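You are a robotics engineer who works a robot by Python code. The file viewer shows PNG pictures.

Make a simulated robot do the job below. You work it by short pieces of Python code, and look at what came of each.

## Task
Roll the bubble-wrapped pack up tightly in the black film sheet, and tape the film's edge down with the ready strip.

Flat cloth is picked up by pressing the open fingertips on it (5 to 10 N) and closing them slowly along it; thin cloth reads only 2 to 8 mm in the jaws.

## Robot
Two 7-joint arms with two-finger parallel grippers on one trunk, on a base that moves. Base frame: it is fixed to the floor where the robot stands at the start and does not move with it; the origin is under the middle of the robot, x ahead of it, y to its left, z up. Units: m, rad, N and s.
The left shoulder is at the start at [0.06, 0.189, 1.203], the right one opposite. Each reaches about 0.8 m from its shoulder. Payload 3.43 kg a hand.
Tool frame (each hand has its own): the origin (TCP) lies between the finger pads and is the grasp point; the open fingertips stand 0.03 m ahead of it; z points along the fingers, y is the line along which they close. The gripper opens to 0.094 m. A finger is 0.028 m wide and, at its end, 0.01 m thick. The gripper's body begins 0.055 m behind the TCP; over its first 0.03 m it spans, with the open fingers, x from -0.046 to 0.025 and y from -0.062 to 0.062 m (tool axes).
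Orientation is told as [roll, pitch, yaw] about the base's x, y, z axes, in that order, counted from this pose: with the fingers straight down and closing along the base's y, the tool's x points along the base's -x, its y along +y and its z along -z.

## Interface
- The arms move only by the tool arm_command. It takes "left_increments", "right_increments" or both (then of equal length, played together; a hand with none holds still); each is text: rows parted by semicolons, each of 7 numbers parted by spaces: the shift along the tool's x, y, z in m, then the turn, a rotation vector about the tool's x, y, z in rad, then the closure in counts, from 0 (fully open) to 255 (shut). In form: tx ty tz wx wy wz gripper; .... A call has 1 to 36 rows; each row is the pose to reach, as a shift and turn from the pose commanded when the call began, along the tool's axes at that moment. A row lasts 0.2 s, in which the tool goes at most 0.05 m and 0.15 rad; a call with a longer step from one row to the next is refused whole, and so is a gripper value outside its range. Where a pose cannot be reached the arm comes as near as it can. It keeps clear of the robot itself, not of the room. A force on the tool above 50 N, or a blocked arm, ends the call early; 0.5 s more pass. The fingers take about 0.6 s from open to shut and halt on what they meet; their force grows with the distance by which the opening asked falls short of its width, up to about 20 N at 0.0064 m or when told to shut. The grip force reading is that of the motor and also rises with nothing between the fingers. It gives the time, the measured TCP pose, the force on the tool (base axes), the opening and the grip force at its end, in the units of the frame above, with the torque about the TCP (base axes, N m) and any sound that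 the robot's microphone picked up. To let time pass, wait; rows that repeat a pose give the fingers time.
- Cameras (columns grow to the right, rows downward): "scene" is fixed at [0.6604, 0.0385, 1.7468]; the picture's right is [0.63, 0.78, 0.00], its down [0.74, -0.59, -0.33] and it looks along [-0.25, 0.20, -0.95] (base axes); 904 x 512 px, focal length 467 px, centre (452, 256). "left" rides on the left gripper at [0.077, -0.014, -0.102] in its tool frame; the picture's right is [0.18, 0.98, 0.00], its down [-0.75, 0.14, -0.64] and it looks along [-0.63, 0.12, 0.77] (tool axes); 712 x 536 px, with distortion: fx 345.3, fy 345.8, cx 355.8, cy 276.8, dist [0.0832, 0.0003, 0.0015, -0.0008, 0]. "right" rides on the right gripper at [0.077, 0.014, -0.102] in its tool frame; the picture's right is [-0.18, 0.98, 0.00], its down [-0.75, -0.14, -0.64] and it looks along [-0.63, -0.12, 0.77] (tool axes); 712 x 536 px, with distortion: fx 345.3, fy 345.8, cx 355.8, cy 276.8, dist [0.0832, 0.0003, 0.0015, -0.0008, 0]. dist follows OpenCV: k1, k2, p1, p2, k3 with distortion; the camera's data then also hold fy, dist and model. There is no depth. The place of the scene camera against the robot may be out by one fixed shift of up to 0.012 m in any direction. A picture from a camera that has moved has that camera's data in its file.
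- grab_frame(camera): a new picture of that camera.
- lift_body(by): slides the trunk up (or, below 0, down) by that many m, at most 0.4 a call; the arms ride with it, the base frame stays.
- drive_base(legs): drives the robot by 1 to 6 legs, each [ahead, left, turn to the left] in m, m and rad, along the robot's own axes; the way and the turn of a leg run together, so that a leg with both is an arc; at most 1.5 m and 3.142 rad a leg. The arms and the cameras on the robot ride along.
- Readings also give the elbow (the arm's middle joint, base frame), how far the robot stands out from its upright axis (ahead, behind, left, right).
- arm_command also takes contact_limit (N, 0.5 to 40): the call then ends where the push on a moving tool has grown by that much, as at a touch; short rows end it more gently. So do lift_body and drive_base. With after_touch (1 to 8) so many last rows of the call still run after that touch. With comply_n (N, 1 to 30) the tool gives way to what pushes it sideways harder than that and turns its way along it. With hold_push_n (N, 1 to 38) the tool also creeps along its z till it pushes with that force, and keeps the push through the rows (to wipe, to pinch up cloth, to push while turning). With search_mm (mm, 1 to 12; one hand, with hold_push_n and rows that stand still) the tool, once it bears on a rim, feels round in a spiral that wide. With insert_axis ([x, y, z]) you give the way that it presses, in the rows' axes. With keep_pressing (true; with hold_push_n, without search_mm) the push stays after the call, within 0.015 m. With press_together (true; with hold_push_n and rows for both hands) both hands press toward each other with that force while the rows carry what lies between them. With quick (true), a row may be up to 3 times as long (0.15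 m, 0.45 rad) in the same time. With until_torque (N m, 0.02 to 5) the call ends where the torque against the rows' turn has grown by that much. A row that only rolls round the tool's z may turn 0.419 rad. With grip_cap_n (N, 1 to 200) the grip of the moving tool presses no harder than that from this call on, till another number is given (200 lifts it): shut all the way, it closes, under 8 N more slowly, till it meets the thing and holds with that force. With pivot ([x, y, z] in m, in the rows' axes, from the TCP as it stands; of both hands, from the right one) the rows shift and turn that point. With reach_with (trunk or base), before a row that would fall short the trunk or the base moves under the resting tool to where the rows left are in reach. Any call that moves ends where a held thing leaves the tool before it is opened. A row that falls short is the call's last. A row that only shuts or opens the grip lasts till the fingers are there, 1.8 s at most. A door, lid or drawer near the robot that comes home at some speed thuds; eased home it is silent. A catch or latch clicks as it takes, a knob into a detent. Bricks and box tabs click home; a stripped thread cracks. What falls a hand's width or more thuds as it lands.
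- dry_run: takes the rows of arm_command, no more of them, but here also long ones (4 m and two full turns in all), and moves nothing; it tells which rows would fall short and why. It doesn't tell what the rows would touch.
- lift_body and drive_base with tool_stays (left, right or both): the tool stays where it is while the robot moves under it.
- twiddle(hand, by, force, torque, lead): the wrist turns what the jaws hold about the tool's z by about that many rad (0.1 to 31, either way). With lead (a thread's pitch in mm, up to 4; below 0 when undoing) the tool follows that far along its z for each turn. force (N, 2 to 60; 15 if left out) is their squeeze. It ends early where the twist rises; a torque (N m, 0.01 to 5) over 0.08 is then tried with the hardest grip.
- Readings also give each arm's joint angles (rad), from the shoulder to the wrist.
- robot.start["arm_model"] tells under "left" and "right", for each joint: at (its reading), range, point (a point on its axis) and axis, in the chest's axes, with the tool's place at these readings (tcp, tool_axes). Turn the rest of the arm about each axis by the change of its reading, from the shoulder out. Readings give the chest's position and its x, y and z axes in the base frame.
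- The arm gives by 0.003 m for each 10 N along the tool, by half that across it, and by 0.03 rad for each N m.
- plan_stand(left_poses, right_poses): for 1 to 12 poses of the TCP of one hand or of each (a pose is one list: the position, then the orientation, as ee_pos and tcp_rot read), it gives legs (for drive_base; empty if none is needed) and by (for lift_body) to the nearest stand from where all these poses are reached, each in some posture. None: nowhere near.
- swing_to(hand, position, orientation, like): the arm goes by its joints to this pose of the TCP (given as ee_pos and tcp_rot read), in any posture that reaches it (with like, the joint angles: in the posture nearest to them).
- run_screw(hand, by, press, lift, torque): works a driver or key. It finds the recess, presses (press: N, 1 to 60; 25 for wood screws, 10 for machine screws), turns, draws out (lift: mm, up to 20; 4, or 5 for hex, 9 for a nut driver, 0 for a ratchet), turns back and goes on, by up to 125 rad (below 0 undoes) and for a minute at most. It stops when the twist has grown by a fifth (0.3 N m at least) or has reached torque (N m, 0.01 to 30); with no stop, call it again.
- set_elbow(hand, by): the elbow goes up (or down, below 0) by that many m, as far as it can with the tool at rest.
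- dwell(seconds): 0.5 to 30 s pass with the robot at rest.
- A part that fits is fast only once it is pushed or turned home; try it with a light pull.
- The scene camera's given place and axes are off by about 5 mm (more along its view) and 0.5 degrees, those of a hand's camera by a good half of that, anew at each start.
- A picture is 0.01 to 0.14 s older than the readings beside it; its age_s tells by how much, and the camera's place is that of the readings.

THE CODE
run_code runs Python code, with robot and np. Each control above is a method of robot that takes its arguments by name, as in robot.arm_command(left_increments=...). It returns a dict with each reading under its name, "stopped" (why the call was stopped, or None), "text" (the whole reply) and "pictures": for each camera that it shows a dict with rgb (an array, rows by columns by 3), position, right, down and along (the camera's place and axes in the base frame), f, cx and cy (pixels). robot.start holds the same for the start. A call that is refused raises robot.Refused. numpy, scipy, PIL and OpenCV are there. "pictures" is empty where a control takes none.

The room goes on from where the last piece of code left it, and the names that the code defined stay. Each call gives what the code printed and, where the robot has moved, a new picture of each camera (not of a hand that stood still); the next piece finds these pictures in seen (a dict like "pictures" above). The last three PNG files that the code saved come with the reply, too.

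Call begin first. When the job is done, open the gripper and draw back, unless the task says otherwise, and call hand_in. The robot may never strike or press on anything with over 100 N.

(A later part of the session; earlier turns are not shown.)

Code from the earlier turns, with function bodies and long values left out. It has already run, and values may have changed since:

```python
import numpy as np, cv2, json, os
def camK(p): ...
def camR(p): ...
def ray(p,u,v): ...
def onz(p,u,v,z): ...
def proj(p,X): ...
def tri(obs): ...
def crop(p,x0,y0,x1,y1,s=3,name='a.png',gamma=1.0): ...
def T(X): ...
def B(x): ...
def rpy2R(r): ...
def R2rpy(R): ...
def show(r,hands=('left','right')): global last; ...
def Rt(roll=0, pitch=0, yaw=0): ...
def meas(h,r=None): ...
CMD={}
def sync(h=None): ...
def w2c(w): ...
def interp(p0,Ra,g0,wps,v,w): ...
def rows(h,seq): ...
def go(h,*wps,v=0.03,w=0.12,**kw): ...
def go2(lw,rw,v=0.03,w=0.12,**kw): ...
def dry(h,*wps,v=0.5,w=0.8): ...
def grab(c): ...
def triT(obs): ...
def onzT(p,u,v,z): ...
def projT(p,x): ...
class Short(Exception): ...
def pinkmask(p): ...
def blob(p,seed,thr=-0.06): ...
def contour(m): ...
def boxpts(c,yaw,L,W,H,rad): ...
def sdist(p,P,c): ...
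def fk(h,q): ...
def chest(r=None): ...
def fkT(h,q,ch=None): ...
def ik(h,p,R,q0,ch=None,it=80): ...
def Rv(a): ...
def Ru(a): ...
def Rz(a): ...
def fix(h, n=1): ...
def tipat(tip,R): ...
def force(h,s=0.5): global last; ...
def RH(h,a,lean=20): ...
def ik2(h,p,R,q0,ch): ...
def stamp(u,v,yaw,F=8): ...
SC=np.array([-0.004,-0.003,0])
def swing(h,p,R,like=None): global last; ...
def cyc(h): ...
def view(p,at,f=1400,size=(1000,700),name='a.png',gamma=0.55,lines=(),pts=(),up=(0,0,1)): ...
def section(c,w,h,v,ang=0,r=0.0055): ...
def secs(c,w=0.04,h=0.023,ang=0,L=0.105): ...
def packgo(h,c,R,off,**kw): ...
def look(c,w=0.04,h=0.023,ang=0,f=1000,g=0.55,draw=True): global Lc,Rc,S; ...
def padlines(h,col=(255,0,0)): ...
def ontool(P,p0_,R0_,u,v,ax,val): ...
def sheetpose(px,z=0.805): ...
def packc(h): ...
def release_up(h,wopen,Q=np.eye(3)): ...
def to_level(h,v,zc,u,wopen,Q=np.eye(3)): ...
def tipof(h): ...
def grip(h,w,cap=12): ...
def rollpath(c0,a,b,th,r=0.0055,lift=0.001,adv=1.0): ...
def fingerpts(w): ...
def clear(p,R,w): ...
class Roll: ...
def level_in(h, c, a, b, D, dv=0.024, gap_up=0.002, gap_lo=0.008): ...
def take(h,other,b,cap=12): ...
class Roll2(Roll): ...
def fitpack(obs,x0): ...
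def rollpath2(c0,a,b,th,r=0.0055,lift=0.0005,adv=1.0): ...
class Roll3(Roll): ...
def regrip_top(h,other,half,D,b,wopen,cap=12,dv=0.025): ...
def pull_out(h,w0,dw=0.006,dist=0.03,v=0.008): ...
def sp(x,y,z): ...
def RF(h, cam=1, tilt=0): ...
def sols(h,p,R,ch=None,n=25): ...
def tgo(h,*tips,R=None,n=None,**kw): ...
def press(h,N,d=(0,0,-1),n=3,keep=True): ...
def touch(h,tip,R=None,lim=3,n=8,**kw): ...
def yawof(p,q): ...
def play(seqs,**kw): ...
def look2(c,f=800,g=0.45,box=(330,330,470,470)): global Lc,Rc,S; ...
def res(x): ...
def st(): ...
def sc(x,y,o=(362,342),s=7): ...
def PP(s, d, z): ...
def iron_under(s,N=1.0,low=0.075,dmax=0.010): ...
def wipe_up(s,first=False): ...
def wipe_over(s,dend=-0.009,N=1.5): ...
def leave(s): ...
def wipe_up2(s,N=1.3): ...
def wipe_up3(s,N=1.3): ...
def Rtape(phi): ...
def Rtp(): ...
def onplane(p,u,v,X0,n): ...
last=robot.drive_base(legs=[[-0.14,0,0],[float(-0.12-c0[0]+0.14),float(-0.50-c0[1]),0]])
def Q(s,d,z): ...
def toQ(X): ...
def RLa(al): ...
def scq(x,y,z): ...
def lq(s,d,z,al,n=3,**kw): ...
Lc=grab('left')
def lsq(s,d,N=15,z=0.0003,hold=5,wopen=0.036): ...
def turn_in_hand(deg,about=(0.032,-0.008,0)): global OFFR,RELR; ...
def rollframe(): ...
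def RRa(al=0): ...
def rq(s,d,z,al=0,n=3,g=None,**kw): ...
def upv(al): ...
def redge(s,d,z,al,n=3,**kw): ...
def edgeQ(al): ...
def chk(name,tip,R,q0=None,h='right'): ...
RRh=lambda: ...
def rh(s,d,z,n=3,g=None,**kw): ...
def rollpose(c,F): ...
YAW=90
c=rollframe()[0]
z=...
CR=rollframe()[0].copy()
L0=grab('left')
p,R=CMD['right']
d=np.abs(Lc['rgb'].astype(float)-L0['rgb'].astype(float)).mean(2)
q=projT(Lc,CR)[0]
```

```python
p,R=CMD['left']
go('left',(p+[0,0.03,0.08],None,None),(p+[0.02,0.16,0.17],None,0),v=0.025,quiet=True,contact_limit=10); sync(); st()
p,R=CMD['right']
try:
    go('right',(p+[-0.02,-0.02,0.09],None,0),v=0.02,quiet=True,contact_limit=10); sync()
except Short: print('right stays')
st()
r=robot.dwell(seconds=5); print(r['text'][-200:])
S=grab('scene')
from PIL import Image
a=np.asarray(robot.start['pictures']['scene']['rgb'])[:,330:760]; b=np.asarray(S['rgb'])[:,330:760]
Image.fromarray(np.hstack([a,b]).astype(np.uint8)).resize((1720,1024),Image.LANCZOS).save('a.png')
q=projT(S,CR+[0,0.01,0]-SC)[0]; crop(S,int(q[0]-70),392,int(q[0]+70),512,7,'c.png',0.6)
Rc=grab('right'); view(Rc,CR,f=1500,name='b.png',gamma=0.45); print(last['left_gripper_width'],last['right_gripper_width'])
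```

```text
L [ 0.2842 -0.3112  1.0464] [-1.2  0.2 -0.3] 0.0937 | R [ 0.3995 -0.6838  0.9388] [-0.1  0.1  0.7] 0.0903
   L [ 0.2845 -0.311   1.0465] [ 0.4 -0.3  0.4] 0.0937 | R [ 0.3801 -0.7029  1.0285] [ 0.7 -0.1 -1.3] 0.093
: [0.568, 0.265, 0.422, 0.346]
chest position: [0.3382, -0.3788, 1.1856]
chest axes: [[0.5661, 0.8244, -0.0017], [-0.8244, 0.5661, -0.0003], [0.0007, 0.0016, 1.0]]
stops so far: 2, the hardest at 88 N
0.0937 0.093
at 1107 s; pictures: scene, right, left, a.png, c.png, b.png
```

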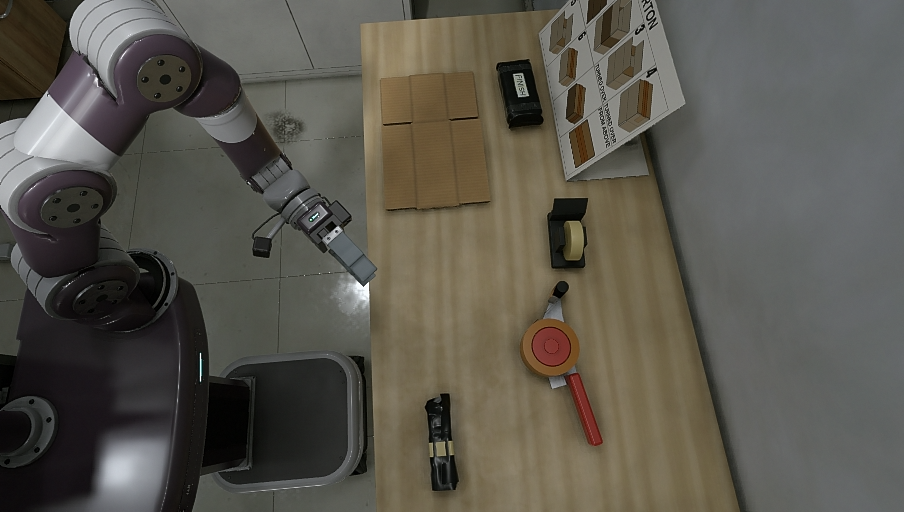

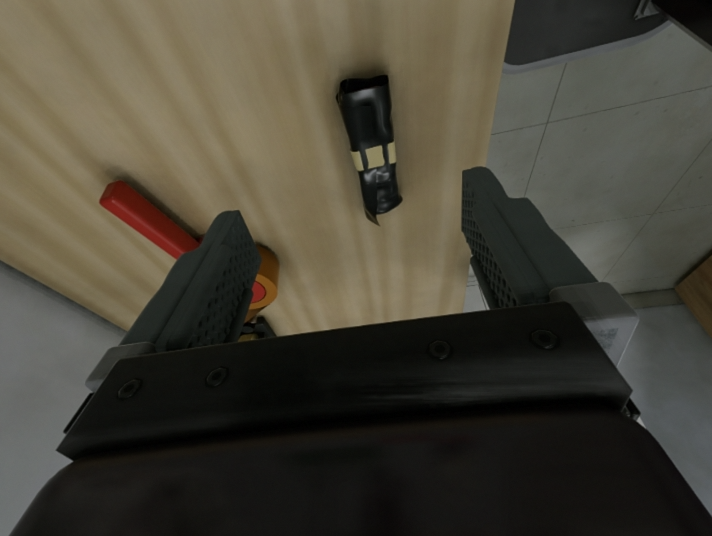

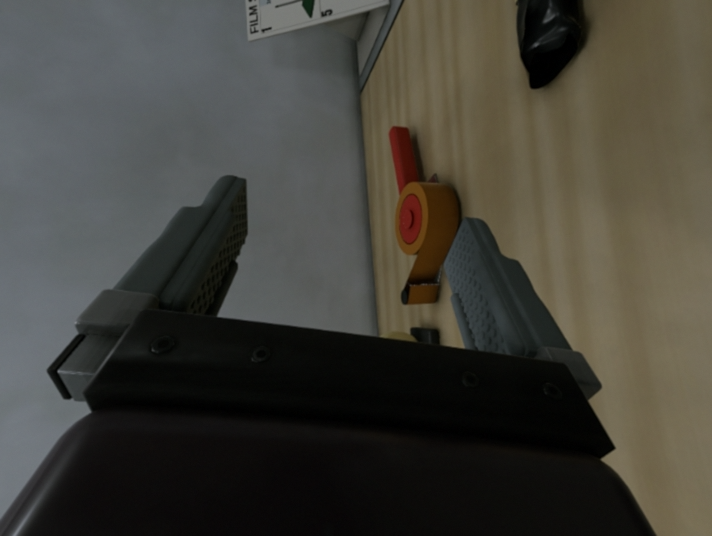

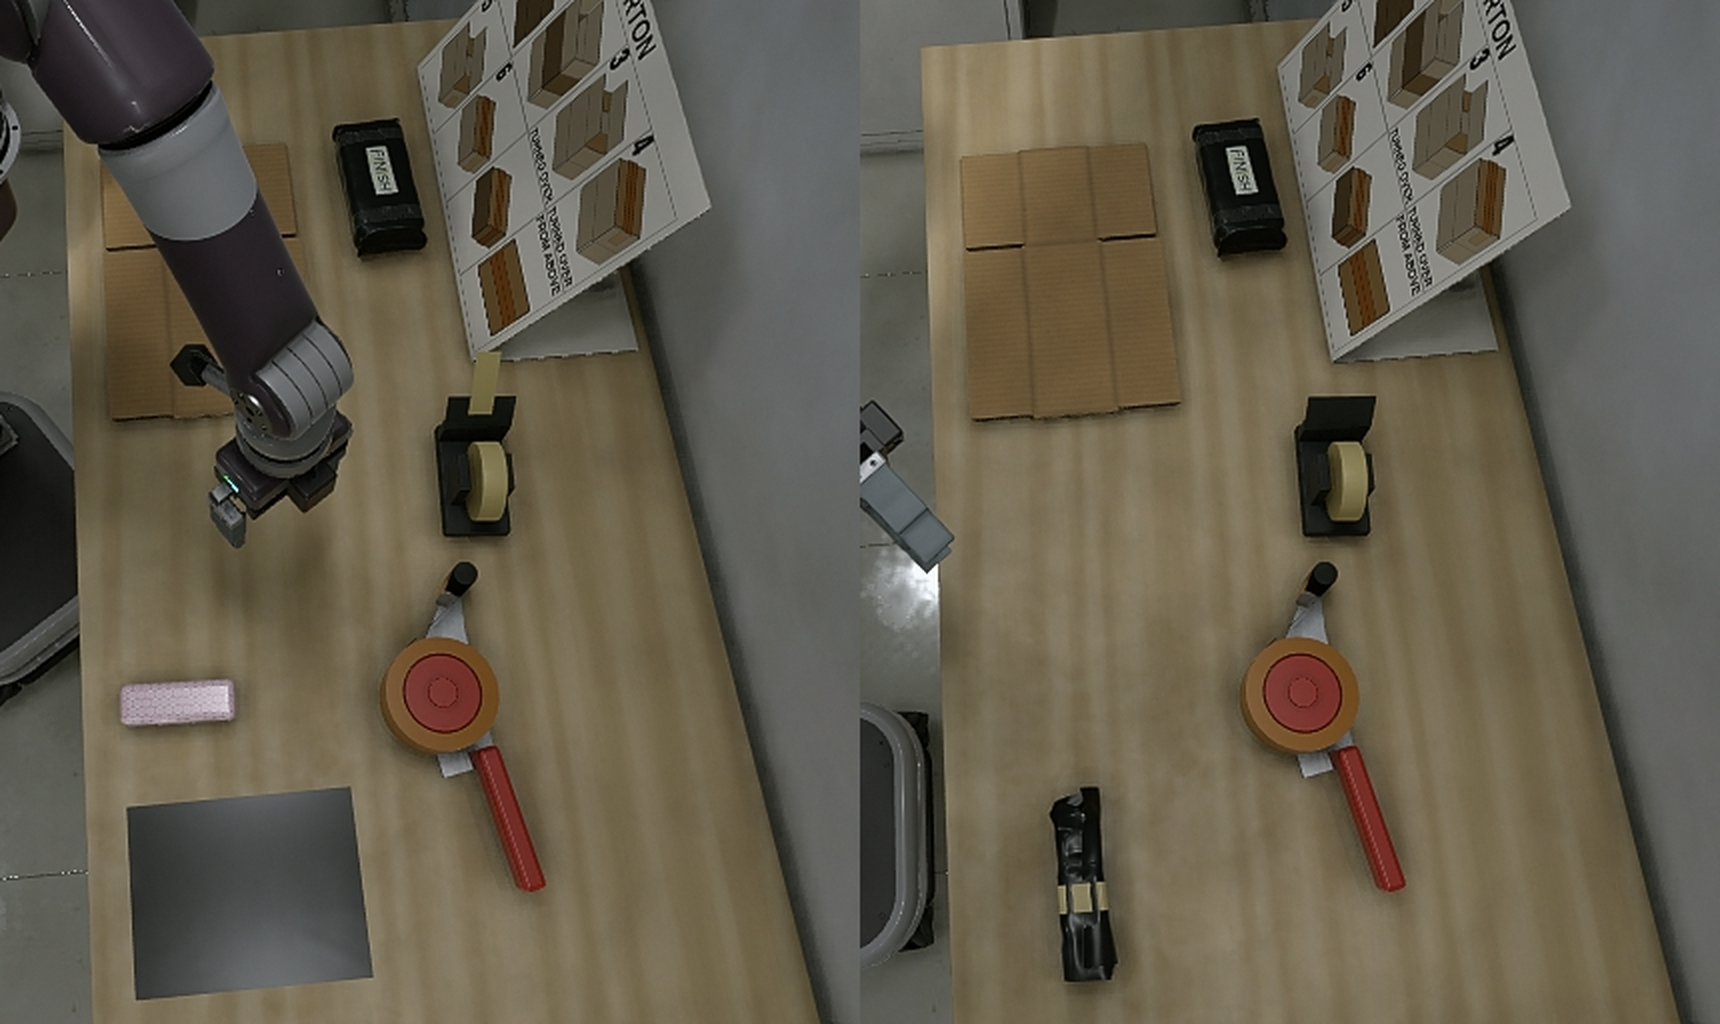

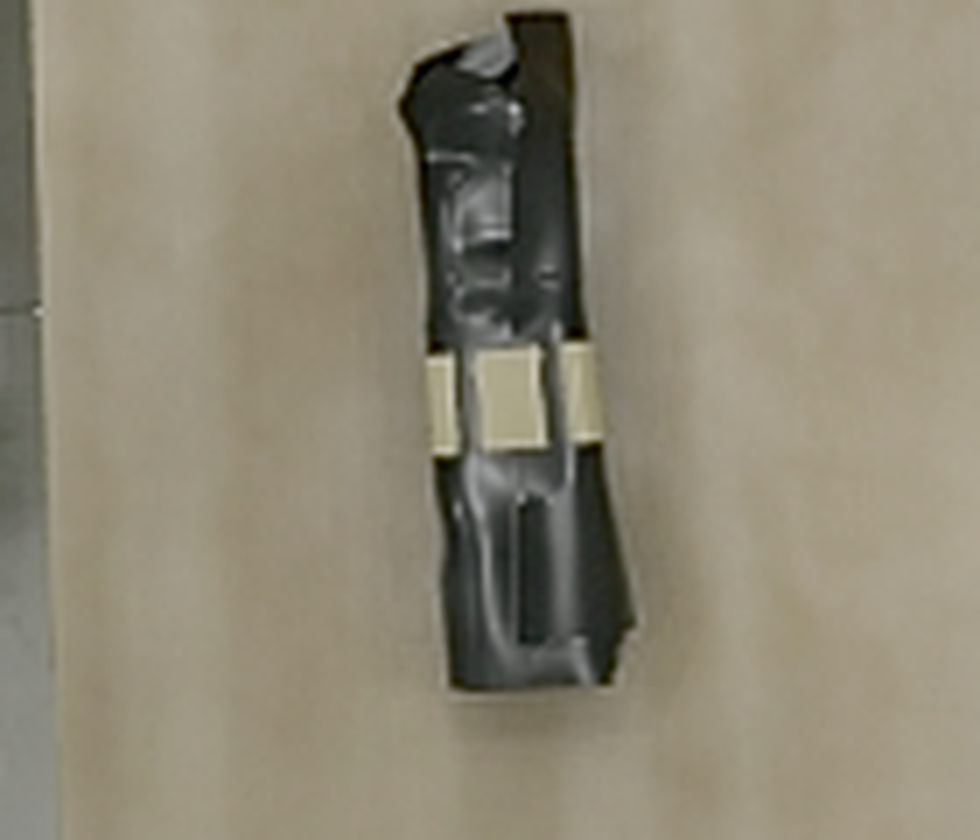

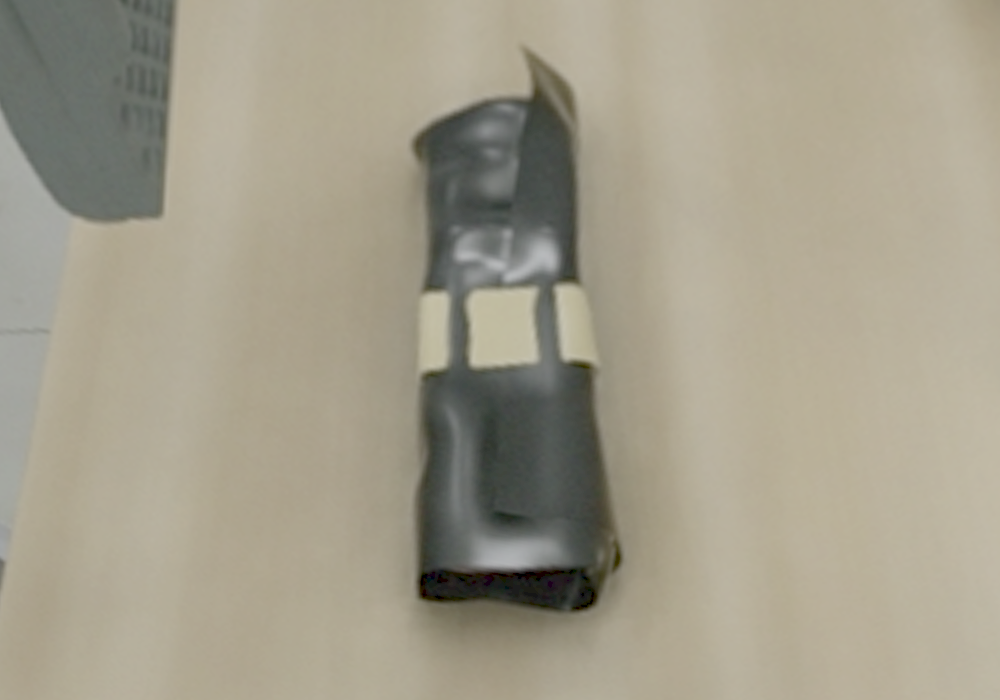

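Request:
hand_in()

```text
Handed in.
```

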